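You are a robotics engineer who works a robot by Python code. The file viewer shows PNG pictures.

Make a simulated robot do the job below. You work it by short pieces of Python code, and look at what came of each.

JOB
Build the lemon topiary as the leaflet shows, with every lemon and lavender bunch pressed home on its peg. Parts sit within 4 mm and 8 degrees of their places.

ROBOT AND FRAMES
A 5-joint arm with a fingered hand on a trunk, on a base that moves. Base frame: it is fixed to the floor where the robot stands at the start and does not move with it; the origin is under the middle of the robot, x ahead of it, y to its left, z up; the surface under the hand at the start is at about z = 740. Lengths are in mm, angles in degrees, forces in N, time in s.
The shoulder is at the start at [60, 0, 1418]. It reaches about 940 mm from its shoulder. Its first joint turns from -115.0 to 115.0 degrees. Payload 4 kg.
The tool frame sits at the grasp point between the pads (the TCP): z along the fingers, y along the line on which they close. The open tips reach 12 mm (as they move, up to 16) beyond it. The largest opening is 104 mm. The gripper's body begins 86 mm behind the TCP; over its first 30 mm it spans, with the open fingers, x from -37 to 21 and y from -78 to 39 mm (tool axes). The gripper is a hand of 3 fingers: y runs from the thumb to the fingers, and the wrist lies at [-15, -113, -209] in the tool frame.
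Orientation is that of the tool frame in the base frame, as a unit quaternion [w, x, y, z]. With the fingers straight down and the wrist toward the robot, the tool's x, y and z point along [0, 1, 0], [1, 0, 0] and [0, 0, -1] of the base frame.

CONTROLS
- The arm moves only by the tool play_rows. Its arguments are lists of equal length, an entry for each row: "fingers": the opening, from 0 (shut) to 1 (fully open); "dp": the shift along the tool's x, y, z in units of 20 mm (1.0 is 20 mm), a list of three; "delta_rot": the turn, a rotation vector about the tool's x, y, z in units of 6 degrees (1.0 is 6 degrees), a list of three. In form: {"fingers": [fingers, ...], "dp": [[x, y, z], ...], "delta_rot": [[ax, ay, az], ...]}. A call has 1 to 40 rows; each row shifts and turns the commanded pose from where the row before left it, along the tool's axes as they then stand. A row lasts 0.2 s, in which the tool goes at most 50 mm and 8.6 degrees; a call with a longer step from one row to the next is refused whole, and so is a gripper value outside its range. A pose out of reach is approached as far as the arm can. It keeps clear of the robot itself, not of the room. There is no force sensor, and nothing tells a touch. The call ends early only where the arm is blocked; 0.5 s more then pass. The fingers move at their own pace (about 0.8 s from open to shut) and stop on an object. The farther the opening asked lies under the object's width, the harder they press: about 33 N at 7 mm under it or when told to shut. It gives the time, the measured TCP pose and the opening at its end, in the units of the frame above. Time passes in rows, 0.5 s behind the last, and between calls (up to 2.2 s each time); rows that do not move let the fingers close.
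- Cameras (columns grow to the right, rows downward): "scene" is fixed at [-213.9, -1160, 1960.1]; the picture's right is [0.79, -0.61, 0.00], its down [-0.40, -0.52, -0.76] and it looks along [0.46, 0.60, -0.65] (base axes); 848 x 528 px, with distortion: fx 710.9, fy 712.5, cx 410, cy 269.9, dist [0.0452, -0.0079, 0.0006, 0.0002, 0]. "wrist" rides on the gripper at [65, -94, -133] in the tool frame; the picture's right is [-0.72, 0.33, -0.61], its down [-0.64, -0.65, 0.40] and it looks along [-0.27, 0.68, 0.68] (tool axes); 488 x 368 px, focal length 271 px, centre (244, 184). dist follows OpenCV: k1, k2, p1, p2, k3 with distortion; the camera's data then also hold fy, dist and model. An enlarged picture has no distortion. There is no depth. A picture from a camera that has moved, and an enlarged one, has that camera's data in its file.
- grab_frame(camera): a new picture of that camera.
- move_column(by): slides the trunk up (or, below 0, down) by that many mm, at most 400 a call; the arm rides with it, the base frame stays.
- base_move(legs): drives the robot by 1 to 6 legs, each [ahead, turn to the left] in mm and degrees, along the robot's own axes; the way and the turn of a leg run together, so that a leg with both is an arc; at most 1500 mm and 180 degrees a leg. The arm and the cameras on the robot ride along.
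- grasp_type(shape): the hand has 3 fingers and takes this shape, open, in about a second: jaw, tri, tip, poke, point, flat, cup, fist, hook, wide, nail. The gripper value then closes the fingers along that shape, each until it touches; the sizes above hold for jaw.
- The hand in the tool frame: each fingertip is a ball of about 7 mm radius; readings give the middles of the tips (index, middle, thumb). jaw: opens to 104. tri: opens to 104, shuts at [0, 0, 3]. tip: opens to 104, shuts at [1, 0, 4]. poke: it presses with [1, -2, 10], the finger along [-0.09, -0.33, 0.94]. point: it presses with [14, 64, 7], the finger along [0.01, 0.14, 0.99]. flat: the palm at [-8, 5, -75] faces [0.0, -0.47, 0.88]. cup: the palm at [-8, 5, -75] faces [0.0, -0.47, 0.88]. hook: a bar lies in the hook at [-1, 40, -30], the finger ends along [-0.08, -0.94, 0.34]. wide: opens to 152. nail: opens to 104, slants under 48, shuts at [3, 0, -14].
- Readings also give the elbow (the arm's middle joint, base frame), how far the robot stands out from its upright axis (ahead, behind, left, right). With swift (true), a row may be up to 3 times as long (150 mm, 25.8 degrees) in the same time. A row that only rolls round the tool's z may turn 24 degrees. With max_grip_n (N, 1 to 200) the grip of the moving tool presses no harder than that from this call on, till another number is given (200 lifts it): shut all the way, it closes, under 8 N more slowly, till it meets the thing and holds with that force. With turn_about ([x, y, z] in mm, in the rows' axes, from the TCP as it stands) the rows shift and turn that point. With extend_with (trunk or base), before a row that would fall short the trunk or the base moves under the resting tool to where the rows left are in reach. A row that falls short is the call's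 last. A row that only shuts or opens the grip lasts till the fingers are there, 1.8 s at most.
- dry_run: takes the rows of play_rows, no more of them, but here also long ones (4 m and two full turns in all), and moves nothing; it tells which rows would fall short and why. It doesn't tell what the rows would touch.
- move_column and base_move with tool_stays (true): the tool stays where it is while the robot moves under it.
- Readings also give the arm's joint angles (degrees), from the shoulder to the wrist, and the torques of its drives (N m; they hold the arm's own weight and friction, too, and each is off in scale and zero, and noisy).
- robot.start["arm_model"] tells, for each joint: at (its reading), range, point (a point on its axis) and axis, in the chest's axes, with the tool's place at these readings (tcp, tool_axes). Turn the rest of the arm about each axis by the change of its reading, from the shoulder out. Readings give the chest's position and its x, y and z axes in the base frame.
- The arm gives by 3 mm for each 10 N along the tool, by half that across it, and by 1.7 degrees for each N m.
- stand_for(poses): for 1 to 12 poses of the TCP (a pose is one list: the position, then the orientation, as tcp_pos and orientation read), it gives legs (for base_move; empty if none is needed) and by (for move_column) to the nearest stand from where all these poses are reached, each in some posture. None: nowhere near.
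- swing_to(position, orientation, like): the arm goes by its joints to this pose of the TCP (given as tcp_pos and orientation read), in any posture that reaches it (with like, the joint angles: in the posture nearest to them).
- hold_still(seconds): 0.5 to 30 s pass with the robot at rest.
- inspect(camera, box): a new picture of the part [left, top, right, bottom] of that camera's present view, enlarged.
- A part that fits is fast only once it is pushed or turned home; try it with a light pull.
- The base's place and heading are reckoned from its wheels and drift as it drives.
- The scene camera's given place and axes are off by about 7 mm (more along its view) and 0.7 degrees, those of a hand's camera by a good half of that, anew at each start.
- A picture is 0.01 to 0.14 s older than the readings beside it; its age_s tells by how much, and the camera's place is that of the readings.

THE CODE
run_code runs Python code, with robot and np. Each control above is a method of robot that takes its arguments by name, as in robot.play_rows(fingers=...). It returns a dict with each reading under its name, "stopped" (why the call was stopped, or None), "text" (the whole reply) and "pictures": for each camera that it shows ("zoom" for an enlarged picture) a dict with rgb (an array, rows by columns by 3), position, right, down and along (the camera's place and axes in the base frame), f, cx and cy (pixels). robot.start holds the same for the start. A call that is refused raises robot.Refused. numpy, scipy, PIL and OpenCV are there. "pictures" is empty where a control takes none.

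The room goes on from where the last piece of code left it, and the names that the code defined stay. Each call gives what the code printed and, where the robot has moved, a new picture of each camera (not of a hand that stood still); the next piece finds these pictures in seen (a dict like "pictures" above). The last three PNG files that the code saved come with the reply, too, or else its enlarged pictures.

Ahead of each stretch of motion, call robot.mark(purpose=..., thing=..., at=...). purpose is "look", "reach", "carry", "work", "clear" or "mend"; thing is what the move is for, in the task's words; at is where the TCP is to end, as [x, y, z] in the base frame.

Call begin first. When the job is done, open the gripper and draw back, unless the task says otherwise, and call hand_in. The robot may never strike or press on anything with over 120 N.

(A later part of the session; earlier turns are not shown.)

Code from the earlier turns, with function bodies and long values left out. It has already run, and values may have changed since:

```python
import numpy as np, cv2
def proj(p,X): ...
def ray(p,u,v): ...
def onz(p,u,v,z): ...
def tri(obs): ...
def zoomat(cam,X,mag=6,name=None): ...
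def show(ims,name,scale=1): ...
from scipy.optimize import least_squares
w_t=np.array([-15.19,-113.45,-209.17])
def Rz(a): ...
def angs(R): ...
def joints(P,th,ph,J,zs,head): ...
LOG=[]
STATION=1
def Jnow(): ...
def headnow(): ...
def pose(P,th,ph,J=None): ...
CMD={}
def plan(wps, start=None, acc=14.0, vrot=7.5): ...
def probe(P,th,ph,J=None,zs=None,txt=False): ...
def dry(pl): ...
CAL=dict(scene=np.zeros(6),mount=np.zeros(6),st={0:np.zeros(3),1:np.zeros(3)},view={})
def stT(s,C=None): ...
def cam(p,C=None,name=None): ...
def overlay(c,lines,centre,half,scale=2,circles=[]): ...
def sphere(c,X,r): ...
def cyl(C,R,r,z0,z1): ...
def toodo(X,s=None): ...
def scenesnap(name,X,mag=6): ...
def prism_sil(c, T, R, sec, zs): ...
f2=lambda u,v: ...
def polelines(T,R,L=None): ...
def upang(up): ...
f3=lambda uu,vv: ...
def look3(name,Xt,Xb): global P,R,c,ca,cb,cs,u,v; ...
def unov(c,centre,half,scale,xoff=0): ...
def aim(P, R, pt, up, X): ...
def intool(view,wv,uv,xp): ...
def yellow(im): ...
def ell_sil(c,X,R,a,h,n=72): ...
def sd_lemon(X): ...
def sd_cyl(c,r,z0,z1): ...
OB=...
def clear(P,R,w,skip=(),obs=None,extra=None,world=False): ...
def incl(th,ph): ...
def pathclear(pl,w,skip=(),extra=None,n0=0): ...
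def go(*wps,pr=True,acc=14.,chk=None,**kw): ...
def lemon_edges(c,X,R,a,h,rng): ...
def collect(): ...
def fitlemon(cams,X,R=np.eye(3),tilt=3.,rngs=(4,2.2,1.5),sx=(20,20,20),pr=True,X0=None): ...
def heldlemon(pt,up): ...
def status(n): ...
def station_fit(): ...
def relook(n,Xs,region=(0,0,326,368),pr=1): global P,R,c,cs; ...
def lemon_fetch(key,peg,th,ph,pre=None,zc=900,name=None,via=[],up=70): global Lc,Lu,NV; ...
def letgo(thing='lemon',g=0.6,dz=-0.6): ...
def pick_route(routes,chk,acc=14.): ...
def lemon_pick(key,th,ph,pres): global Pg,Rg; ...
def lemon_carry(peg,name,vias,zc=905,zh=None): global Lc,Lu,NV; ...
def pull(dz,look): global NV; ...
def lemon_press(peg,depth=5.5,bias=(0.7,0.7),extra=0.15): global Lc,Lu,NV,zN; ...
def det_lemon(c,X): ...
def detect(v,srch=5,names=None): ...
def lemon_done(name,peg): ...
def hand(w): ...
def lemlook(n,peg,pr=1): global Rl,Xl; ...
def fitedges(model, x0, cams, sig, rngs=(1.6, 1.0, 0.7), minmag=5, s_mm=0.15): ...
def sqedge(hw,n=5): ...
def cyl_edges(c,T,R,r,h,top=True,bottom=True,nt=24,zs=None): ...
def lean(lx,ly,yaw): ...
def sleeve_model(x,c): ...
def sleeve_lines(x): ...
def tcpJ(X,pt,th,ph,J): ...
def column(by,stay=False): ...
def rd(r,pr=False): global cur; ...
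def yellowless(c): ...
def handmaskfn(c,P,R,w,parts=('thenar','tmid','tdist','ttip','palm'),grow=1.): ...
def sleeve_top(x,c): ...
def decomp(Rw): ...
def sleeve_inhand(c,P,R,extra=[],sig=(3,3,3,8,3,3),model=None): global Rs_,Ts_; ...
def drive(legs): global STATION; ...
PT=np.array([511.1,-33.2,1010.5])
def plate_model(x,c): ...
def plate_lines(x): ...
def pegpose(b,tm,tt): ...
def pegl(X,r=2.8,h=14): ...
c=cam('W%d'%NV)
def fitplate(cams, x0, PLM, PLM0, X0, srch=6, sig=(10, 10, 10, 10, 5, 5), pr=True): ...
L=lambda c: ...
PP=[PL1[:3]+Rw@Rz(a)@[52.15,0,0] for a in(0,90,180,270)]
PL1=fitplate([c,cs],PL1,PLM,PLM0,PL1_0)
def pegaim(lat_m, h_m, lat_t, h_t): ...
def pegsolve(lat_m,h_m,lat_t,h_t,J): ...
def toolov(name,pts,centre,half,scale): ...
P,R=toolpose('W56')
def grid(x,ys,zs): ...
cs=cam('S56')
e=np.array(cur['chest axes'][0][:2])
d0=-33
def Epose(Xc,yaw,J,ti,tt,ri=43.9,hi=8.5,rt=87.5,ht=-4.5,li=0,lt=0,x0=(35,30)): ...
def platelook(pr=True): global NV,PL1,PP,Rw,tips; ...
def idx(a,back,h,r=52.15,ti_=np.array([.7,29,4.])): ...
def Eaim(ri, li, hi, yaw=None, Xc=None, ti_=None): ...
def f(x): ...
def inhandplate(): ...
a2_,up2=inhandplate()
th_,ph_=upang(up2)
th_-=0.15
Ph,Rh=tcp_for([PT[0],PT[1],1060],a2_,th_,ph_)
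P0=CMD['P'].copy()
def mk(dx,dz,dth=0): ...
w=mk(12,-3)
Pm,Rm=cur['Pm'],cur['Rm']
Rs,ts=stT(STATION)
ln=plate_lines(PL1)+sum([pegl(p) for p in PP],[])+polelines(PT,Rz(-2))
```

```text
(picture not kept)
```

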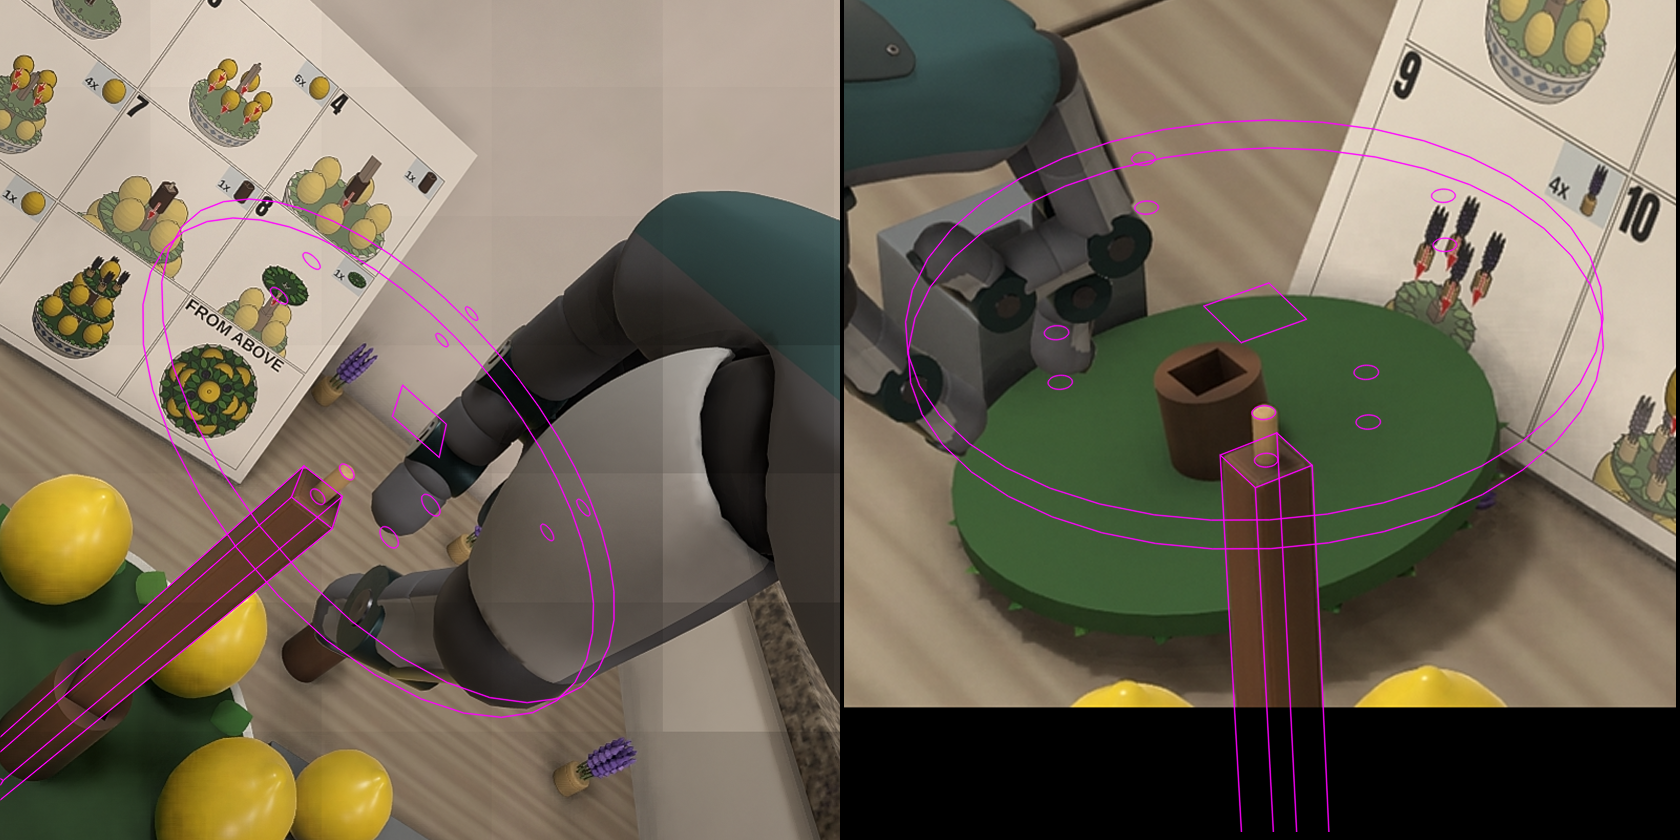

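```python
z1=zoomat('scene',np.array([640,190,750.]),4);z2=zoomat('scene',np.array([520,-30,830.]),5)
z1=z1['pictures']['zoom'] if 'pictures' in z1 else z1
z2=z2['pictures']['zoom'] if 'pictures' in z2 else z2
show([z1,z2],'a.png');show([c],'b.png')
print(cur['t'],LOG[-1]['grip_width'])
```

```text
210.3 16.8
at 210 s; pictures: a.png, b.png
```

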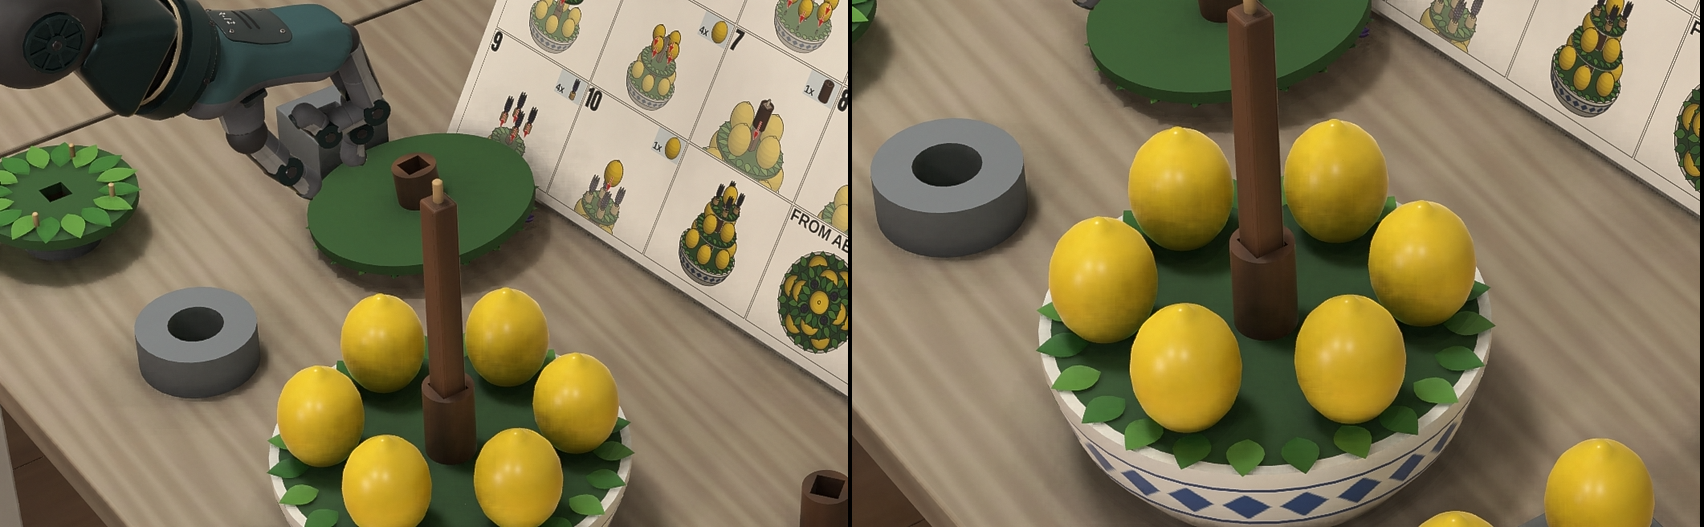

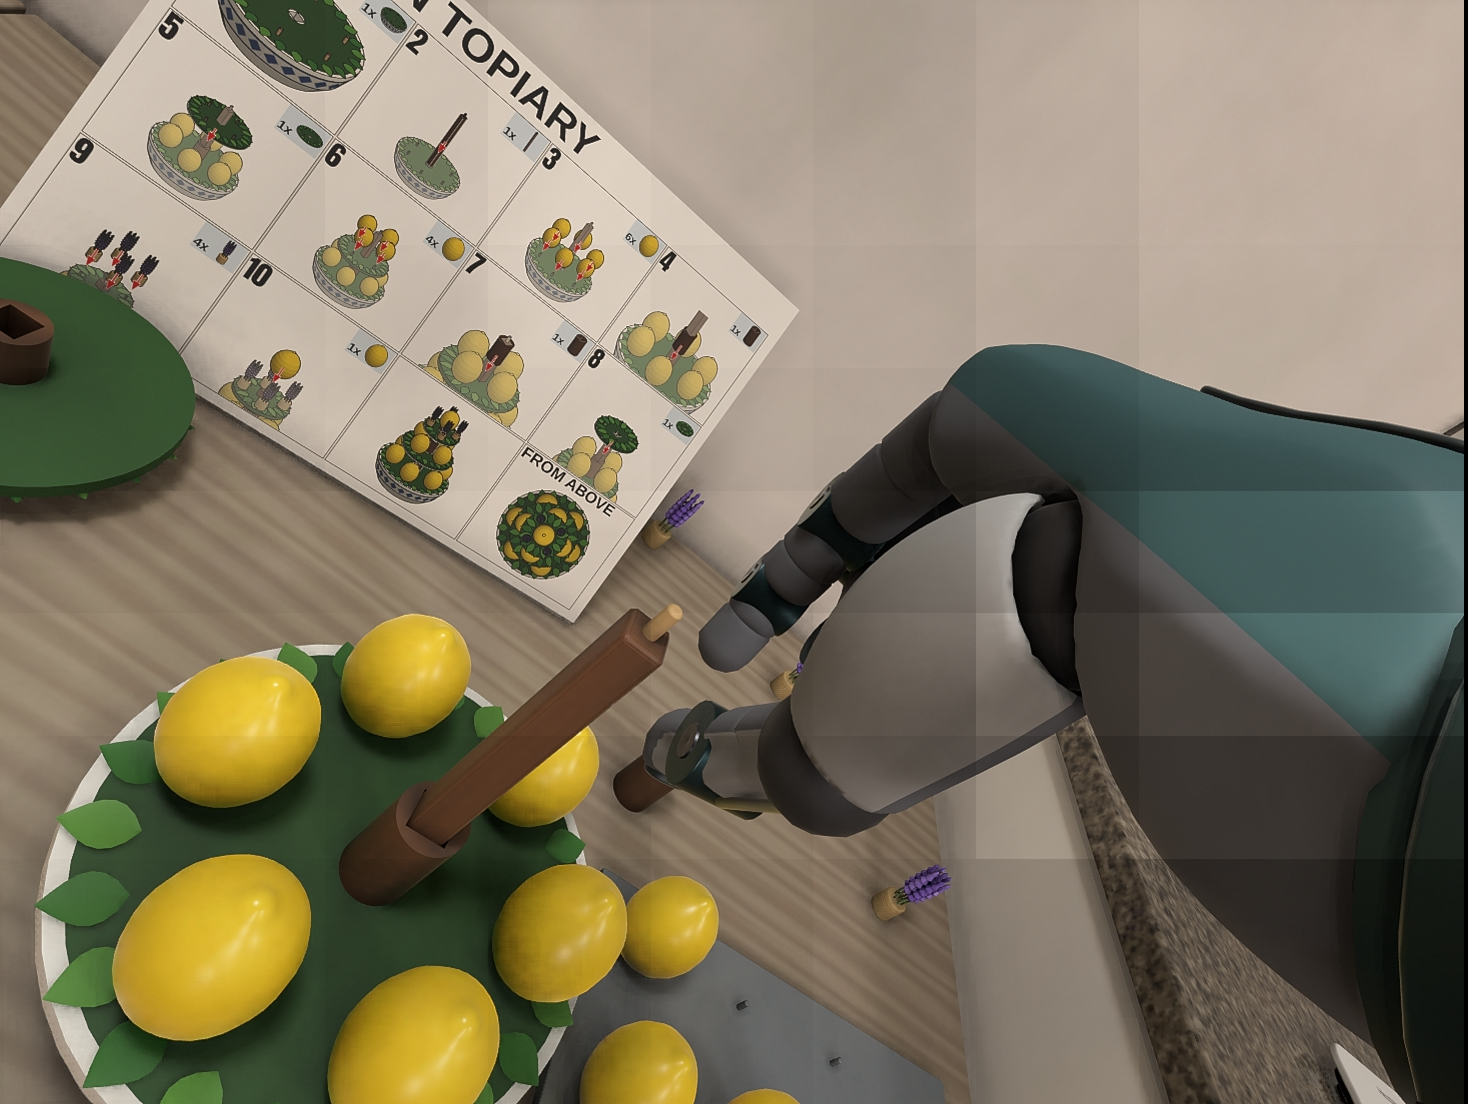

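```python
scenesnap('S64',np.array([650,190,765.]));cs=cam('S64');show([cs],'a.png',2)
```

```text
at 210 s; pictures: a.png
```

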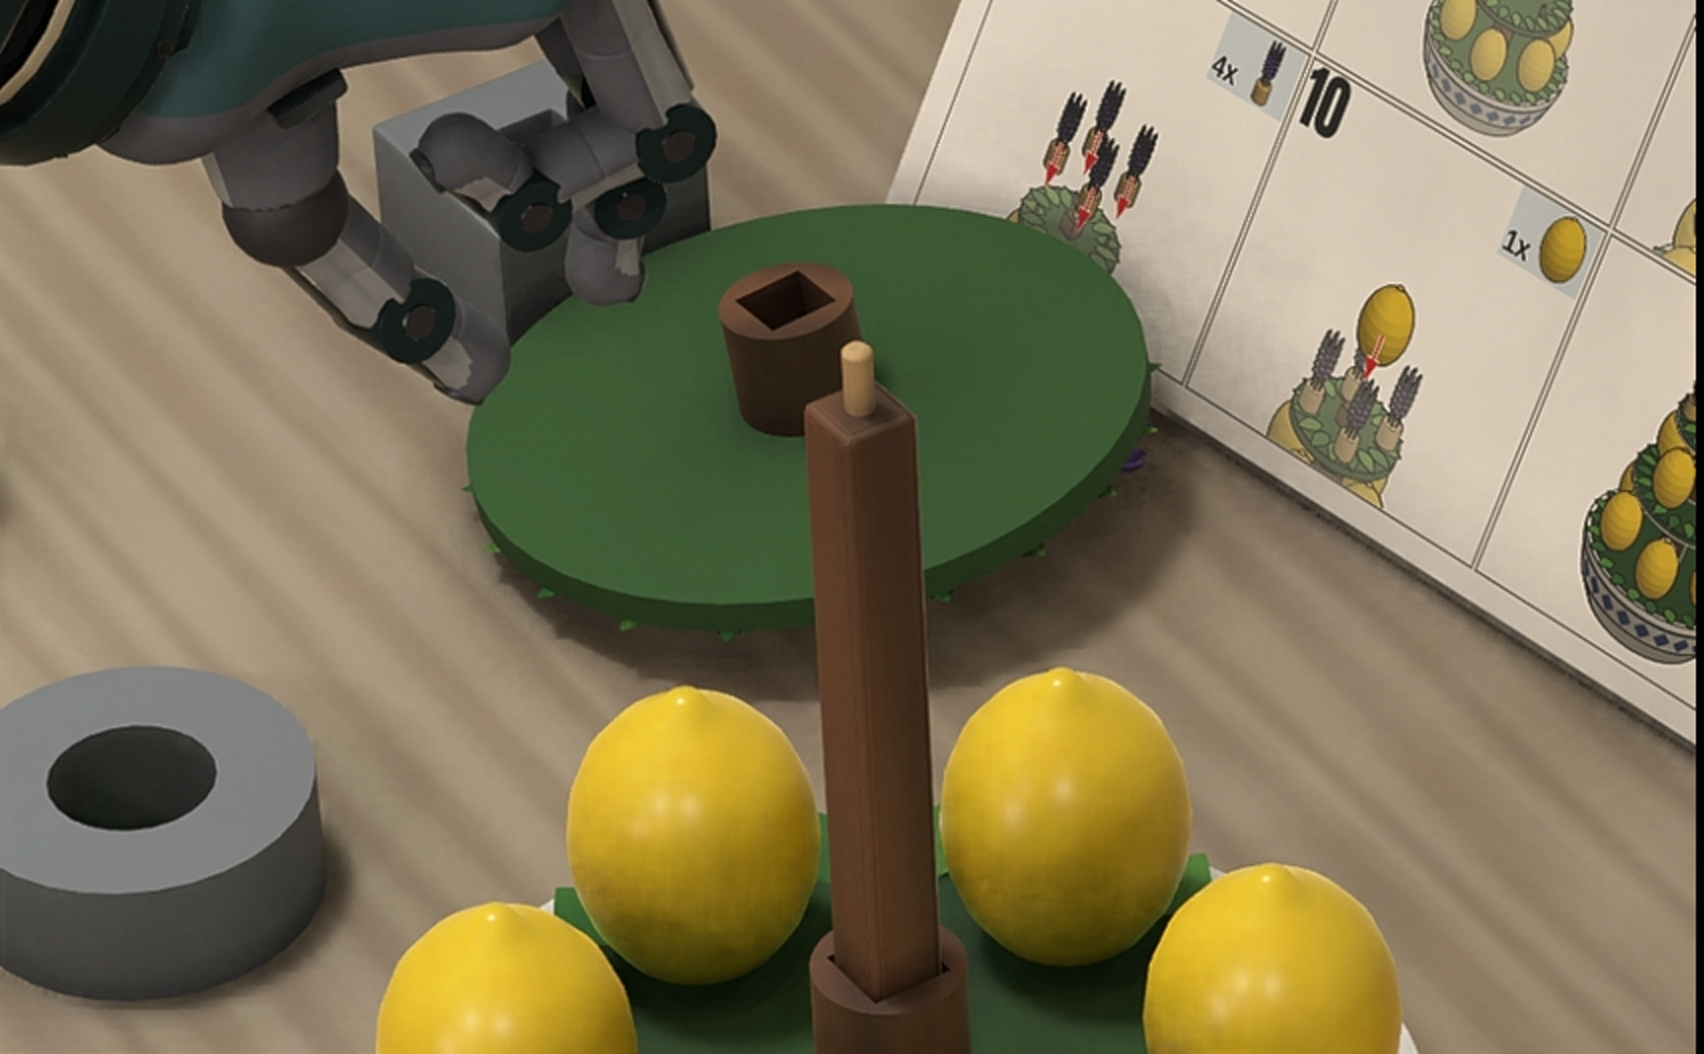

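```python
c=cam('W63')
T,res=tri([(cs,786/2,300/2),(c,12,322)]);print(T,res)
def upm(x,c):
    R=lean(x[4],x[5],x[3]);a,b=cyl_edges(c,x[:3],R,x[6],x[7],zs=-np.linspace(.2,.8,5)*x[7]);p,t=sqedge(x[8],4)
    C_=x[:3]-R[:,2]*x[7];a2,b2=cyl_edges(c,C_,R,81.95,8.1,nt=60,zs=np.array([-4.]));a2=a2-[0,0,x[7]]
    return x[:3]+np.vstack([a,p,a2])@R.T,np.vstack([b,t,b2])@R.T
def upl(x):
    R=lean(x[4],x[5],x[3]);return sleeve_lines(x)+cyl(x[:3]-R[:,2]*x[7],R,81.95,0,-8.1)
# coarse fit from clicked points
rim=[(467,455),(500,532),(600,588),(720,603),(930,570),(1060,500),(1143,380),(1120,285),(1020,222),(900,204),(760,222),(560,305)]
hole=[(736,301),(799,271),(835,299),(772,329)];base=[(745,415),(790,435)]
rimw=[(0,256),(100,283),(170,337),(194,395),(150,462),(60,486)]
def f(x):
    R=lean(x[4],x[5],x[3]);n=R[:,2];C_=x[:3]-n*x[6];o=[]
    for q,pts,s in((cs,rim,2),(c,rimw,1)):
        for p in pts:
            d=ray(q,p[0]/s,p[1]/s);X=q['position']+d*((C_-q['position'])@n)/(d@n);o.append(np.linalg.norm(X-C_)-81.95)
    for p,k in zip(hole,[(-1,1),(1,1),(1,-1),(-1,-1)]): o+=list((proj(cs,x[:3]+R@[8.85*k[0],8.85*k[1],0])-np.array(p)/2)/2)
    o+=list((proj(c,x[:3])-[12,322])/3)
    return o
s=least_squares(f,np.r_[T,0,-5,5,26]);print(s.x,s.fun.round(1))
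UP=np.r_[s.x[:6],15.5,s.x[6],8.85]
UP,sd,n,med=fitedges(upm,UP,[cs,c],np.array([5,5,5,5,3,3,1,3,.1]));print(UP,sd,n,med)
show([overlay(cs,upl(UP),UP[:3],200,2),overlay(c,upl(UP),UP[:3]+[0,-40,0],200,2)],'a.png')
```

```text
[670.57 250.67 792.73] [np.float64(0.18611024224379563), np.float64(0.1861102422436501)]
[670.58 250.73 792.9   -3.02  -6.04   5.88  28.31] [ 0.7  0.2 -0.3 -0.9  1.   1.  -0.3 -1.  -1.  -0.9 -1.7  1.2 -0.3  4.2  0.7 -1.2 -0.2 -0.  -0.2 -0.2 -0.  -0.4  0.3  0.2  0.1  0.4  0.  -0.2]
[670.32 250.76 793.09  -2.19  -5.1    5.45  15.93  28.12   8.8 ] [0.05 0.05 0.06 0.47 0.03 0.03 0.03 0.04 0.04] [117, 66] 0.03776427373210566
at 210 s; pictures: a.png
```

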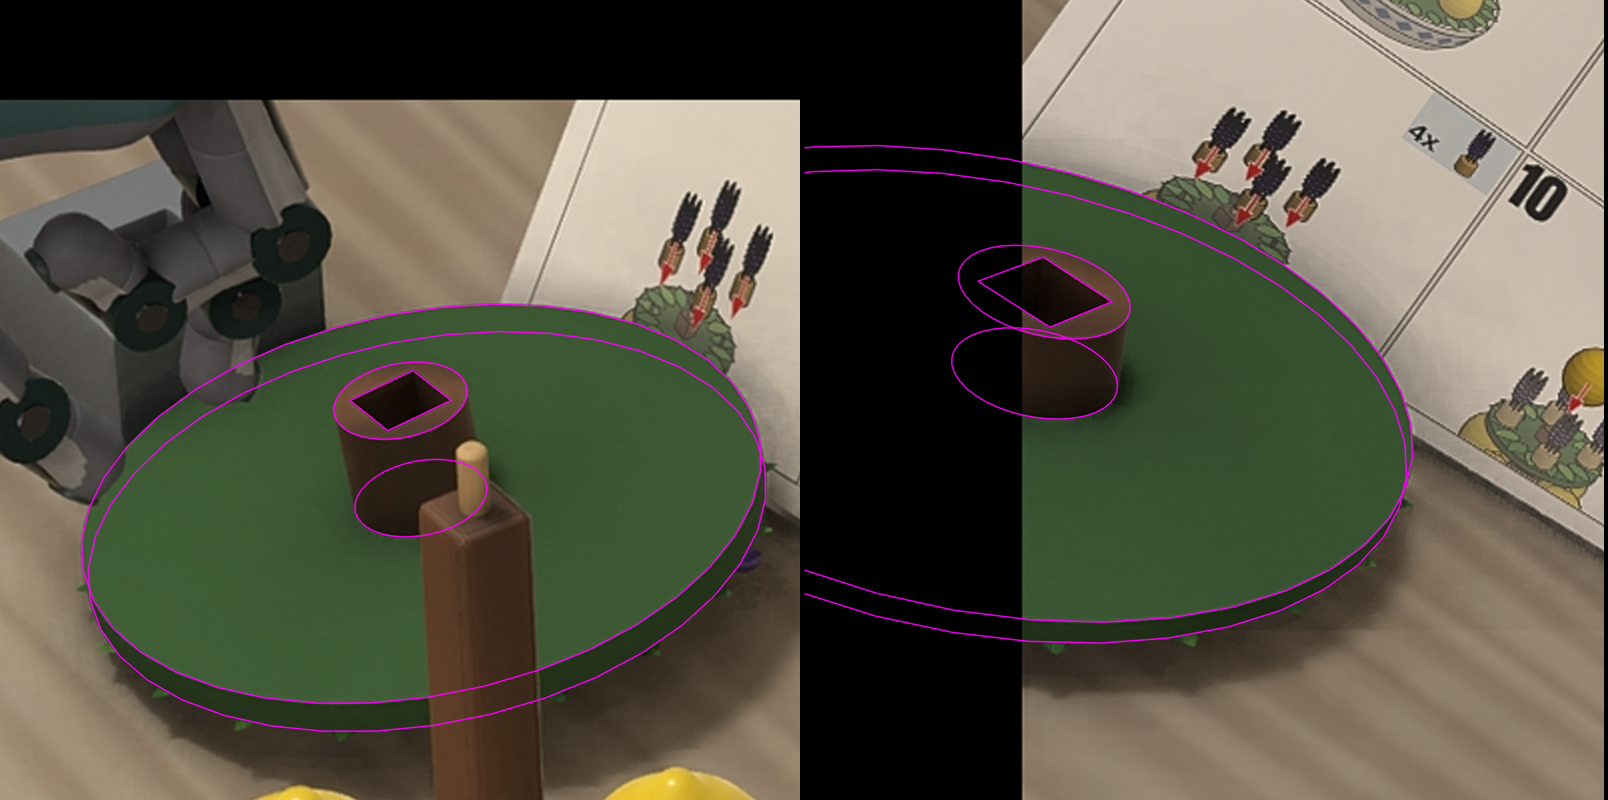

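```python
DT=np.array([-1.0,2.3,2.4])
tI=np.array([6,20,4.]);tM=np.array([-11,21,4.]);tT=np.array([0,-21.5,3.])
def hubu(tau):
    u=np.array([np.cos(np.radians(tau)),0,-np.sin(np.radians(tau))]);d=tT-(tI+tM)/2;u[1]=-(d@u)/d[1];return u/np.linalg.norm(u)
def hubpt(u,margin=8.0):
    # hub's free end (centre) in the tool frame
    m=((tI+tM)/2+tT)/2;return m+u*((tM-m)@u-margin+28.1)
def axpose(X,n,pt,u,J,x0=(15,75)):
    def f(x):
        Pq,Rq_=pose(x[:3],x[3],x[4],J);return np.r_[Pq+Rq_@pt-X,100*(Rq_@u-n)]
    x=least_squares(f,np.r_[X,x0]).x;return x,pose(x[:3],x[3],x[4],J)[1]
RU=lean(UP[4],UP[5],UP[3]);J0=Jnow()
for tau in(18,22,26):
  u=hubu(tau);pt=hubpt(u);print(tau,u,pt,'index from end',(pt-tI)@u)
  for d in(-170,-200,-230):
    J=J0+e*(d-d0);x,Rq_=axpose(toodo(UP[:3]),RU[:,2],pt,u,J);ex_=Rq_.T@RU[:,0]
    x2,Rq2=axpose(toodo([PT[0],PT[1],1020]),[0,0,-1],pt,u,J,(-15,-105));v=Rq2@ex_
    print(' ',d,x,x2,'yaw',round((np.degrees(np.arctan2(v[1],v[0]))+45)%90-45,1))
    if tau==22:
      for zs in(1267,1220,1170): print('     ',zs,joints(x[:3],x[3],x[4],J,zs,headnow()).round(),joints(x2[:3],x2[3],x2[4],J,zs,headnow()).round(),joints(x2[:3]-[0,0,110],x2[3],x2[4],J,zs,headnow()).round())
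print(cur['chest position'],{k:v for k,v in cur.items() if 'stands' in k or 'out' in k})
```

```text
18 [ 0.95  0.06 -0.31] [10.2   0.27 -0.22] index from end 4.028854565944955
  -170 [669.9  249.38 783.49   7.93  69.65] [ 510.52  -29.25 1029.77  -12.   -104.  ] yaw 5.0
  -200 [669.81 249.44 783.48   7.7   69.81] [ 510.61  -29.19 1029.77  -12.   -104.  ] yaw 0.7
  -230 [669.73 249.5  783.47   7.49  69.97] [ 510.7   -29.13 1029.77  -12.   -104.  ] yaw -3.3
22 [ 0.93  0.06 -0.37] [10.1   0.28 -1.09] index from end 4.434142954286901
  -170 [670.05 249.48 783.49  11.02  66.95] [ 510.66  -29.36 1029.77  -15.07 -106.61] yaw 5.3
      1267 [-66. 109.  42. -50.  67. 675.] [ -49.   73.  111. -109. -107.  457.] [ -49.   92.   92. -109. -107.  535.]
      1220 [-66.  98.  57. -54.  67. 645.] [ -49.   65.  117. -107. -107.  429.] [ -49.   84.  101. -110. -107.  500.]
      1170 [-66.  89.  68. -56.  67. 616.] [ -49.   56.  122. -104. -107.  402.] [ -49.   75.  109. -109. -107.  466.]
  -200 [669.96 249.54 783.48  10.8   67.11] [ 510.74  -29.3  1029.77  -15.07 -106.61] yaw 1.1
      1267 [-64. 112.  35. -47.  67. 684.] [ -47.   73.  107. -105. -107.  474.] [ -47.   92.   89. -106. -107.  549.]
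      1220 [-64. 100.  53. -52.  67. 655.] [ -47.   66.  113. -104. -107.  446.] [ -47.   84.   97. -106. -107.  516.]
      1170 [-64.  90.  65. -54.  67. 626.] [ -47.   57.  118. -100. -107.  421.] [ -47.   76.  105. -106. -107.  482.]
  -230 [669.88 249.6  783.47  10.58  67.27] [ 510.82  -29.25 1029.77  -15.07 -106.61] yaw -3.0
      1267 [-62. 117.  25. -41.  67. 694.] [ -45.   74.  103. -102. -107.  492.] [ -45.   92.   84. -102. -107.  565.]
      1220 [-62. 102.  48. -49.  67. 665.] [ -45.   66.  109. -100. -107.  465.] [ -45.   84.   93. -103. -107.  532.]
      1170 [-62.  92.  61. -52.  67. 637.] [ -45.   58.  114.  -97. -107.  441.] [ -45.   76.  101. -102. -107.  500.]
26 [ 0.9   0.06 -0.44] [ 9.97  0.3  -1.97] index from end 4.915443442355802
  -170 [670.21 249.59 783.45  14.09  64.15] [ 510.81  -29.47 1029.82  -18.12 -109.31] yaw 5.7
  -200 [670.13 249.64 783.43  13.86  64.31] [ 510.89  -29.42 1029.82  -18.12 -109.31] yaw 1.4
  -230 [670.05 249.69 783.42  13.65  64.48] [ 510.97  -29.37 1029.82  -18.12 -109.31] yaw -2.6
[-14.7, 23.6, 1466.4] {"joints allow a turn about the tool's z of": [0.0, 0.0], 'stands out': [332.0, 286.0, 388.0, 326.0]}
at 210 s; pictures: none, as the robot has not moved
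```

```python
def sd_disc(C,R_,r,z0,z1):
    f0=sd_cyl((0,0),r,z0,z1);return lambda p:f0((p-C)@R_)
for k in('plate1','lv4'): OB.pop(k,None)
OB['upplate']=sd_disc(UP[:3],RU,82,-50,-28.1);OB['uphub']=sd_disc(UP[:3],RU,16,-28.1,0)
OB['ring1']=sd_cyl((466,213),40,738,770)
s62=cam('S62');blk=onz(s62,(1632-844)/1.6+proj(s62,np.array([464.99,210.04,845.02]))[0]-260,110/1.6+proj(s62,np.array([464.99,210.04,845.02]))[1]-260,778);print(blk)
OB['block']=sd_cyl(blk[:2],45,738,780)
robot.mark(purpose='mend',thing='big plate',at=[339,131,1047])
drive([[-189,0]]);d0=-222
r=rd(robot.grasp_type(shape='jaw'));GRIP=1.0
NV=64;NV+=1;relook(NV,UP[:3],region=(0,0,488,368));print(CAL['st'][STATION])
UP,sd,n,med=fitedges(upm,UP,[cs,c],np.array([5,5,5,5,3,3,.1,.1,.1]));print(UP,sd,n,med);RU=lean(UP[4],UP[5],UP[3])
show([overlay(cs,upl(UP),UP[:3],200,2),overlay(c,upl(UP),UP[:3],200,2)],'a.png')
```

```text
[674.7  360.54 778.  ]
t 212.0 chest [-119.5, 177.3, 1466.6] -56.46 cmd [ 338.64  131.24 1049.26] [-2.01 36.53  1.2 ] 16.8
W65 32 marks; view [-0.    0.    1.07  0.   -0.1  -0.  ] hand-cmd [ 0.38 -0.45 -0.19]
[-1.07  2.61 -0.25]
[670.43 250.75 793.04  -2.36  -5.09   5.45  15.9   28.12   8.78] [0.04 0.03 0.04 0.47 0.03 0.03 0.03 0.04 0.04] [120, 126] 0.06384567967073138
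at 213 s; pictures: scene, wrist, t.png, a.png
```

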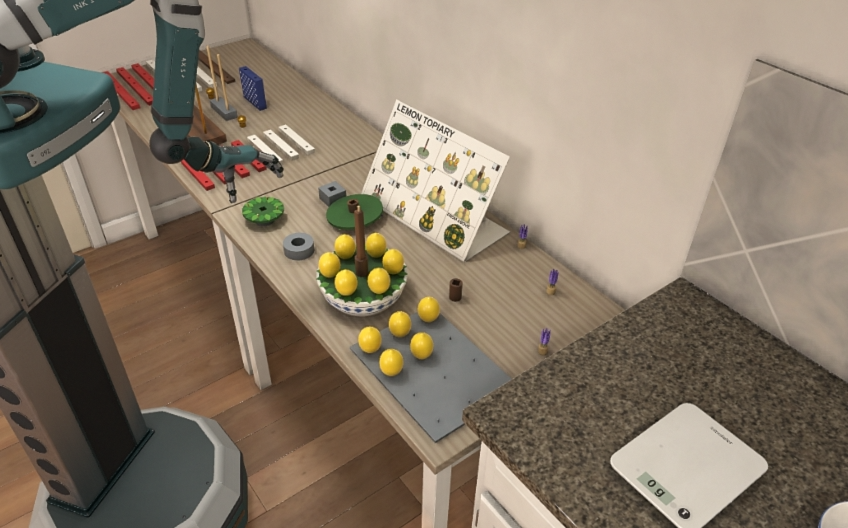

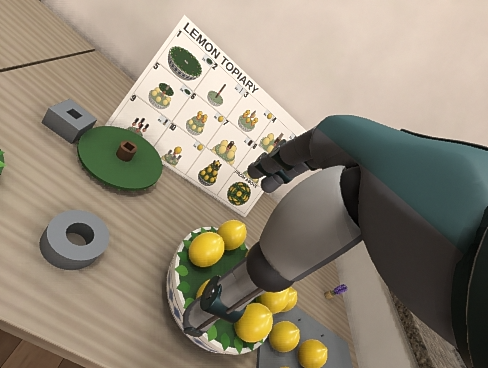

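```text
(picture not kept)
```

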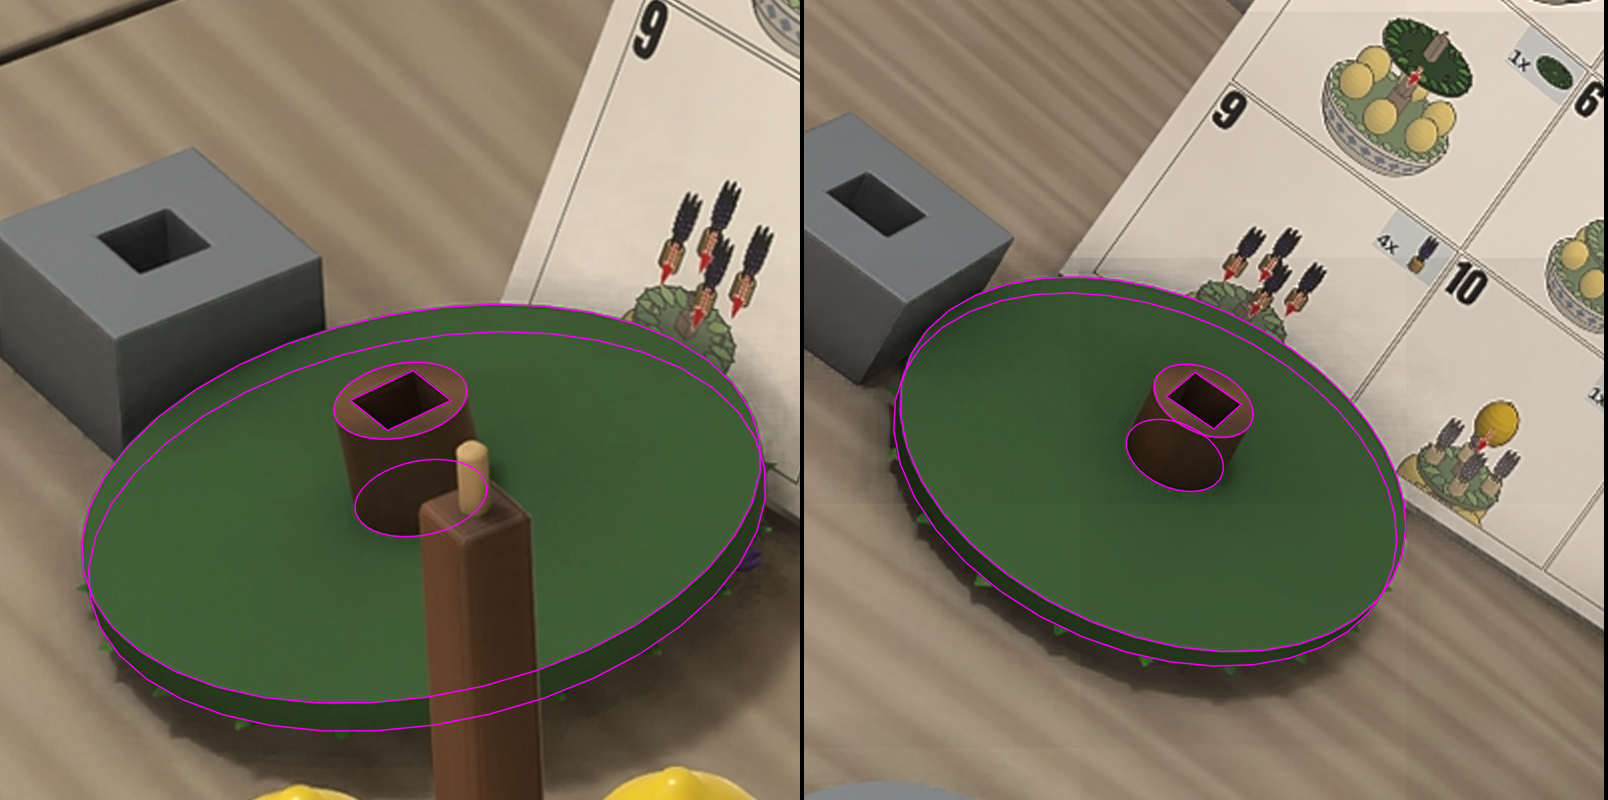

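```python
HU=hubu(22);HPT=hubpt(HU)+DT;Rs,ts=stT(STATION);J=Jnow()
x,Rq_=axpose(toodo(UP[:3]),Rs.T@RU[:,2],HPT,HU,J);ex_=Rq_.T@Rs.T@RU[:,0]
x2,Rq2=axpose(toodo([PT[0],PT[1],1020]),[0,0,-1],HPT,HU,J,(-15,-105));v=Rs@Rq2@ex_
print(x,x2,'yaw',round((np.degrees(np.arctan2(v[1],v[0]))+45)%90-45,1))
print('grasp clear',clear(x[:3]+Rq_@DT,Rq_,46)[:6]);print('place clear',[clear(x2[:3]+Rq2@DT-[0,0,dz],Rq2,30)[:3] for dz in(90,100,110)])
Pg=x[:3].copy();n_=RU[:,2]
robot.mark(purpose='mend',thing='big plate',at=(Pg+n_*28).round().tolist())
go(dict(P=Pg+n_*28+[0,0,250],th=x[3],ph=x[4],g=.5),chk=dict(w=60))
column(-250)
NV+=1;relook(NV,UP[:3],region=(0,0,488,368))
UPn,sd,n,med=fitedges(upm,UP,[cs,c],np.array([5,5,5,5,3,3,.1,.1,.1]));print(UPn,sd,n,med)
show([overlay(cs,upl(UP),UP[:3],200,2),overlay(c,upl(UP),UP[:3],400,1)],'a.png')
```

```text
[667.25 248.79 784.79  10.63  67.24] [ 508.58  -30.74 1028.09  -15.07 -106.61] yaw -2.3
grasp clear [(0.8, 'ring1', 'wrist'), (1.5, 'upplate', 'mtip'), (6.3, 'uphub', 'ttip'), (25.9, 'table', 'wrist'), (41.3, 'block', 'ttip'), (49.0, 'tray', 'wrist')]
place clear [[(3.2, 'pole', 'ttip'), (11.8, 'on148', 'palm'), (22.6, 'on88', 'iprox')], [(3.2, 'pole', 'ttip'), (3.7, 'on148', 'palm'), (13.6, 'on88', 'iprox')], [(-3.7, 'on148', 'palm'), (3.2, 'pole', 'ttip'), (5.0, 'on88', 'iprox')]]
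clear [(49.0, 'tray', 'wrist', 0), (177.5, 'pole', 'mdist', 10), (177.8, 'polepeg', 'mdist', 10)] of 43
t 216.0 rows 12 P [ 663.97  251.65 1062.82] err [-0.8   0.21  0.27] ang [ 6.28 10.61 67.27] aerr [-0.01 -0.02  0.03] grip 51.9 tq [-0.54, -23.29, -6.27, -1.16, 0.0] 
t 219.7 chest [-120.7, 180.0, 1214.9] cmd [664.99 251.16 813.73] [ 6.25 10.61 67.23] None 51.9 []
W66 23 marks; view [-0.15  0.13 -0.45  0.05  0.05  0.  ] hand-cmd [ 0.31 -0.01 -0.38]
[670.56 250.77 792.85  -2.03  -5.04   5.46  15.86  27.97   8.82] [0.07 0.06 0.1  0.96 0.06 0.06 0.08 0.11 0.06] [46, 56] 0.08036284412767918
at 220 s; pictures: scene, wrist, t.png, a.png
```

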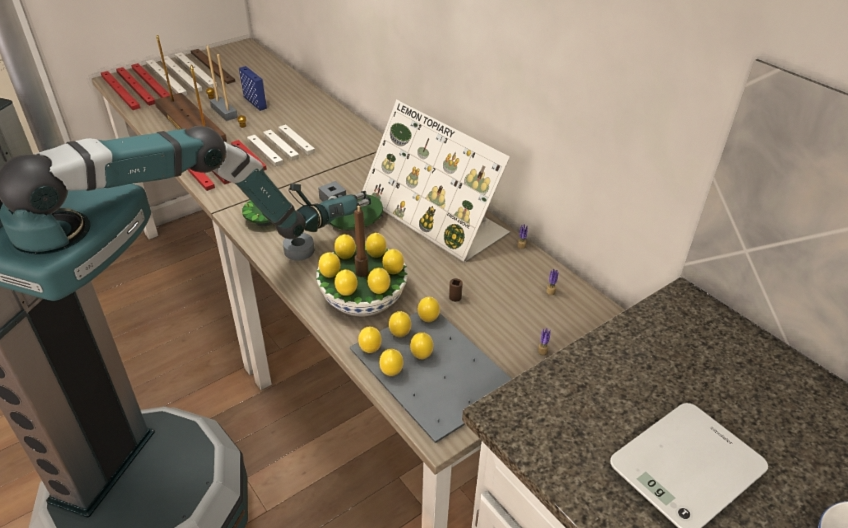

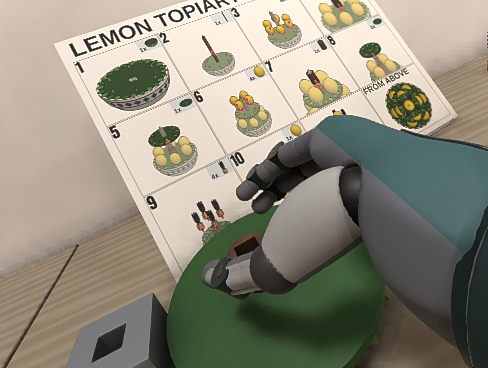

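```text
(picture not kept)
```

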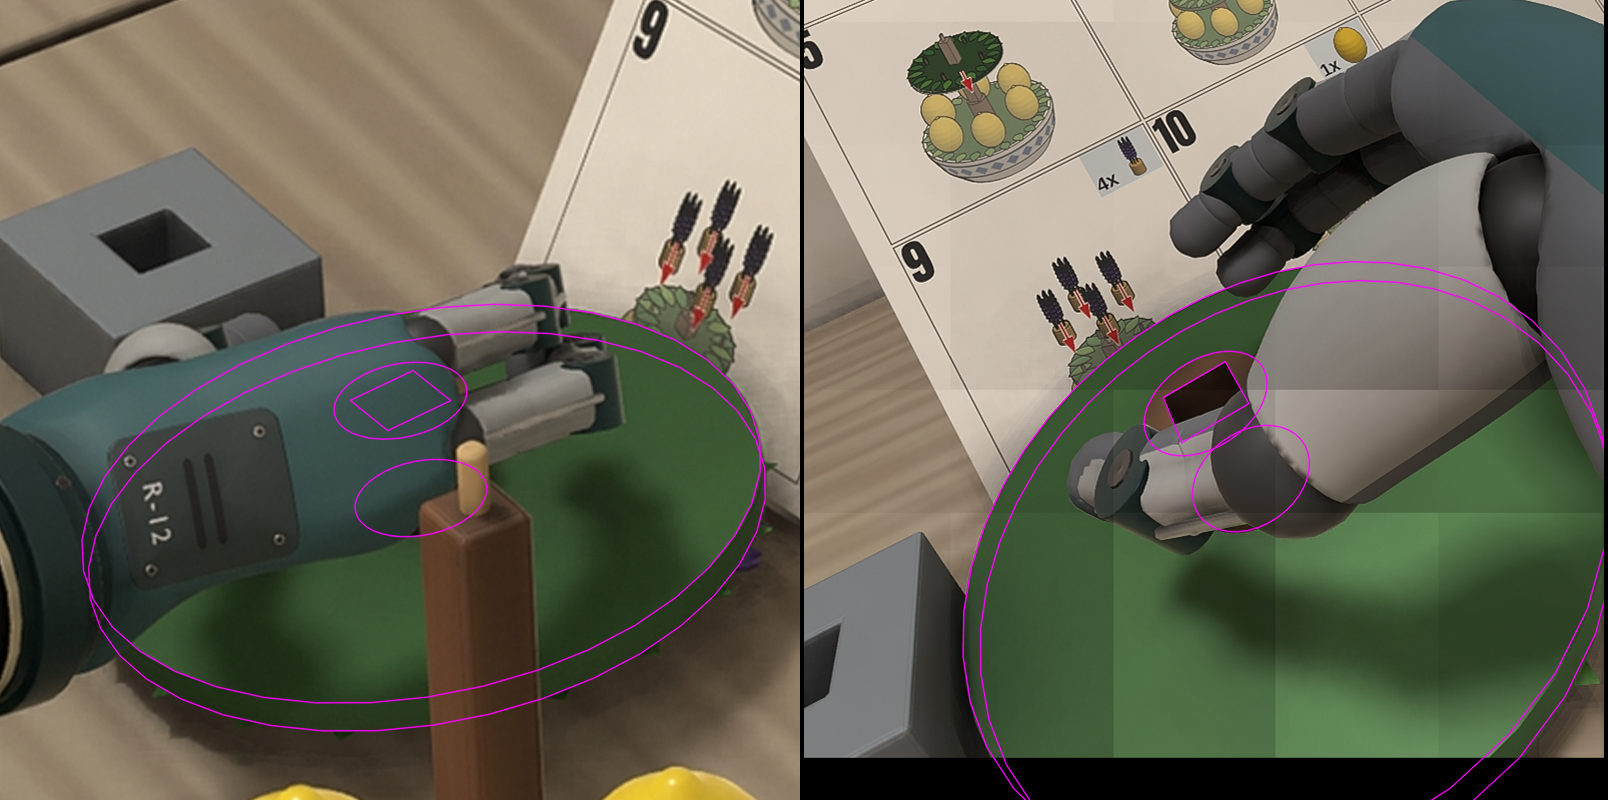

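```python
W_=P+R@(w_t+DT);scenesnap('S66b',W_-[0,0,30]);cb=cam('S66b')
Tr=onz(cb,*proj(cb,np.array([466,213,769.5])),769.5)
ringm=lambda x,c:(lambda a:(x[:3]+a[0],a[1]))(cyl_edges(c,x[:3],np.eye(3),x[3],x[4]))
RG,sd,n,med=fitedges(ringm,[465,213,769.5,37,31],[cam('S64'),cam('W65')],np.array([4,4,1,4,1]),rngs=(4,2,1));print(RG,sd,n,med,W_)
show([overlay(cb,[sphere(cb,W_,44),sphere(cb,W_,50)]+cyl(RG[:3],np.eye(3),RG[3],0,-31),W_-[0,0,30],260,1.6)],'a.png')
```

```text
[468.25 212.54 769.4   40.91  31.06] [0.06 0.05 0.08 0.03 0.11] [30, 47] 0.058775213521363175 [441.45 187.87 855.11]
at 220 s; pictures: a.png
```

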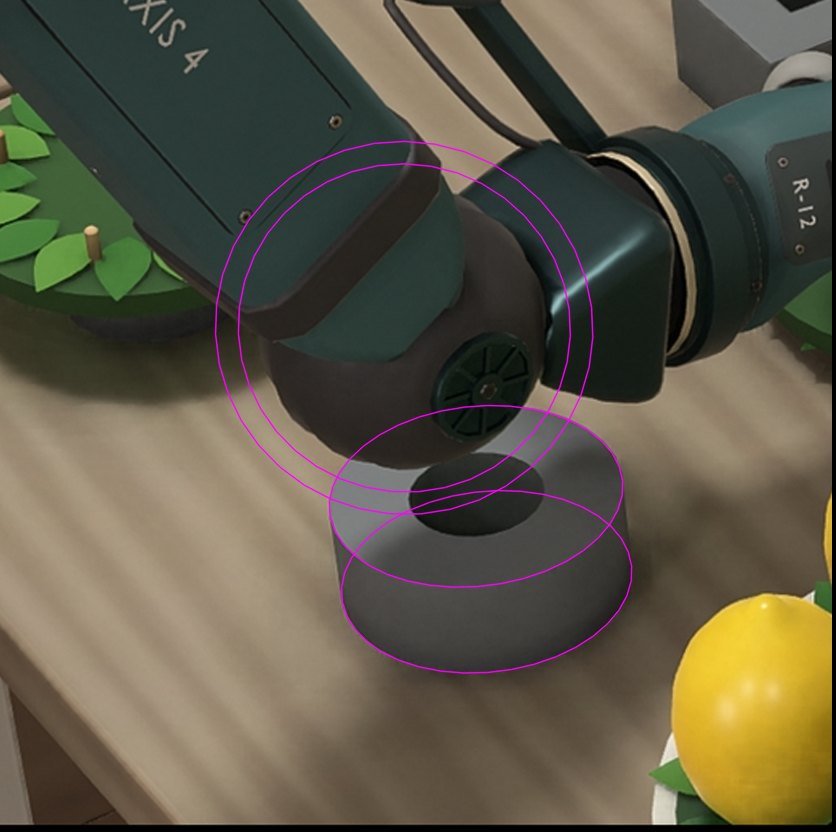

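```python
print('axis in tool',R.T@RU[:,2],HU,'end in tool',R.T@(UP[:3]-P),HPT)
a=aim(P,R,HPT,None,UP[:3]);print(a['P']-CMD['P'])
robot.mark(purpose='mend',thing='big plate',at=a['P'].round().tolist())
go(dict(P=a['P'],v=9,g=.44),acc=8)
def hublook(Xs=None):
    global NV,UP,RU
    NV+=1;relook(NV,UP[:3] if Xs is None else Xs,region=(0,0,488,368))
hublook()
UPn,sd,n,med=fitedges(upm,UP,[cs,c],np.array([2,2,2,2,2,2,.1,.1,.1]));print(UPn,sd,n,med)
print('end in tool',R.T@(UP[:3]-P)-HPT,'along',(R.T@(UP[:3]-P)-HPT)@HU,cur['fingertips'])
sp=[sphere(c,P+R@(np.array(t)+DT),7) for t in cur['fingertips']]
show([overlay(cs,upl(UP),UP[:3],200,2),overlay(c,upl(UP)+sp,UP[:3],200,2)],'a.png')
```

```text
axis in tool [ 0.93  0.06 -0.37] [ 0.93  0.06 -0.37] end in tool [-17.58   0.4   11.84] [9.1  2.58 1.31]
[  2.13  -2.63 -28.56]
t 220.7 rows 4 P [666.   249.33 785.41] err [-1.12  0.81  0.23] ang [ 6.03 10.6  67.11] aerr [-0.01 -0.01 -0.12] grip 45.7 tq [-0.78, -23.45, -6.78, -1.16, 0.06] 
W67 19 marks; view [ 0.59  0.1  -1.28  0.13  0.08  0.01] hand-cmd [-0.27  0.47 -0.73]
[670.21 250.77 792.92  -2.3   -5.18   5.41  16.    28.11   8.85] [0.05 0.03 0.04 0.55 0.04 0.04 0.04 0.06 0.04] [90, 88] 0.07658227529318169
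end in tool [ 0.11  0.63 -0.32] along 0.26482554222675186 [[6.1, 29.6, 3.7], [-10.9, 30.4, 3.7], [0.1, -31.1, 3.3]]
at 221 s; pictures: scene, wrist, t.png, a.png
```

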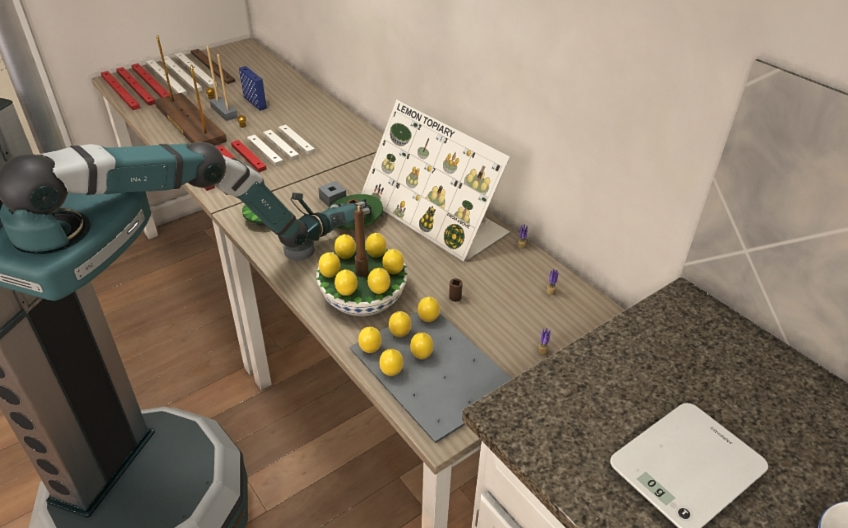

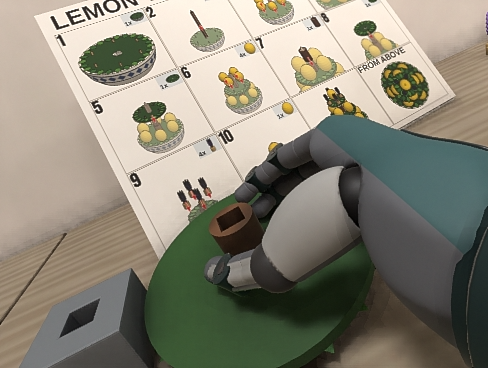

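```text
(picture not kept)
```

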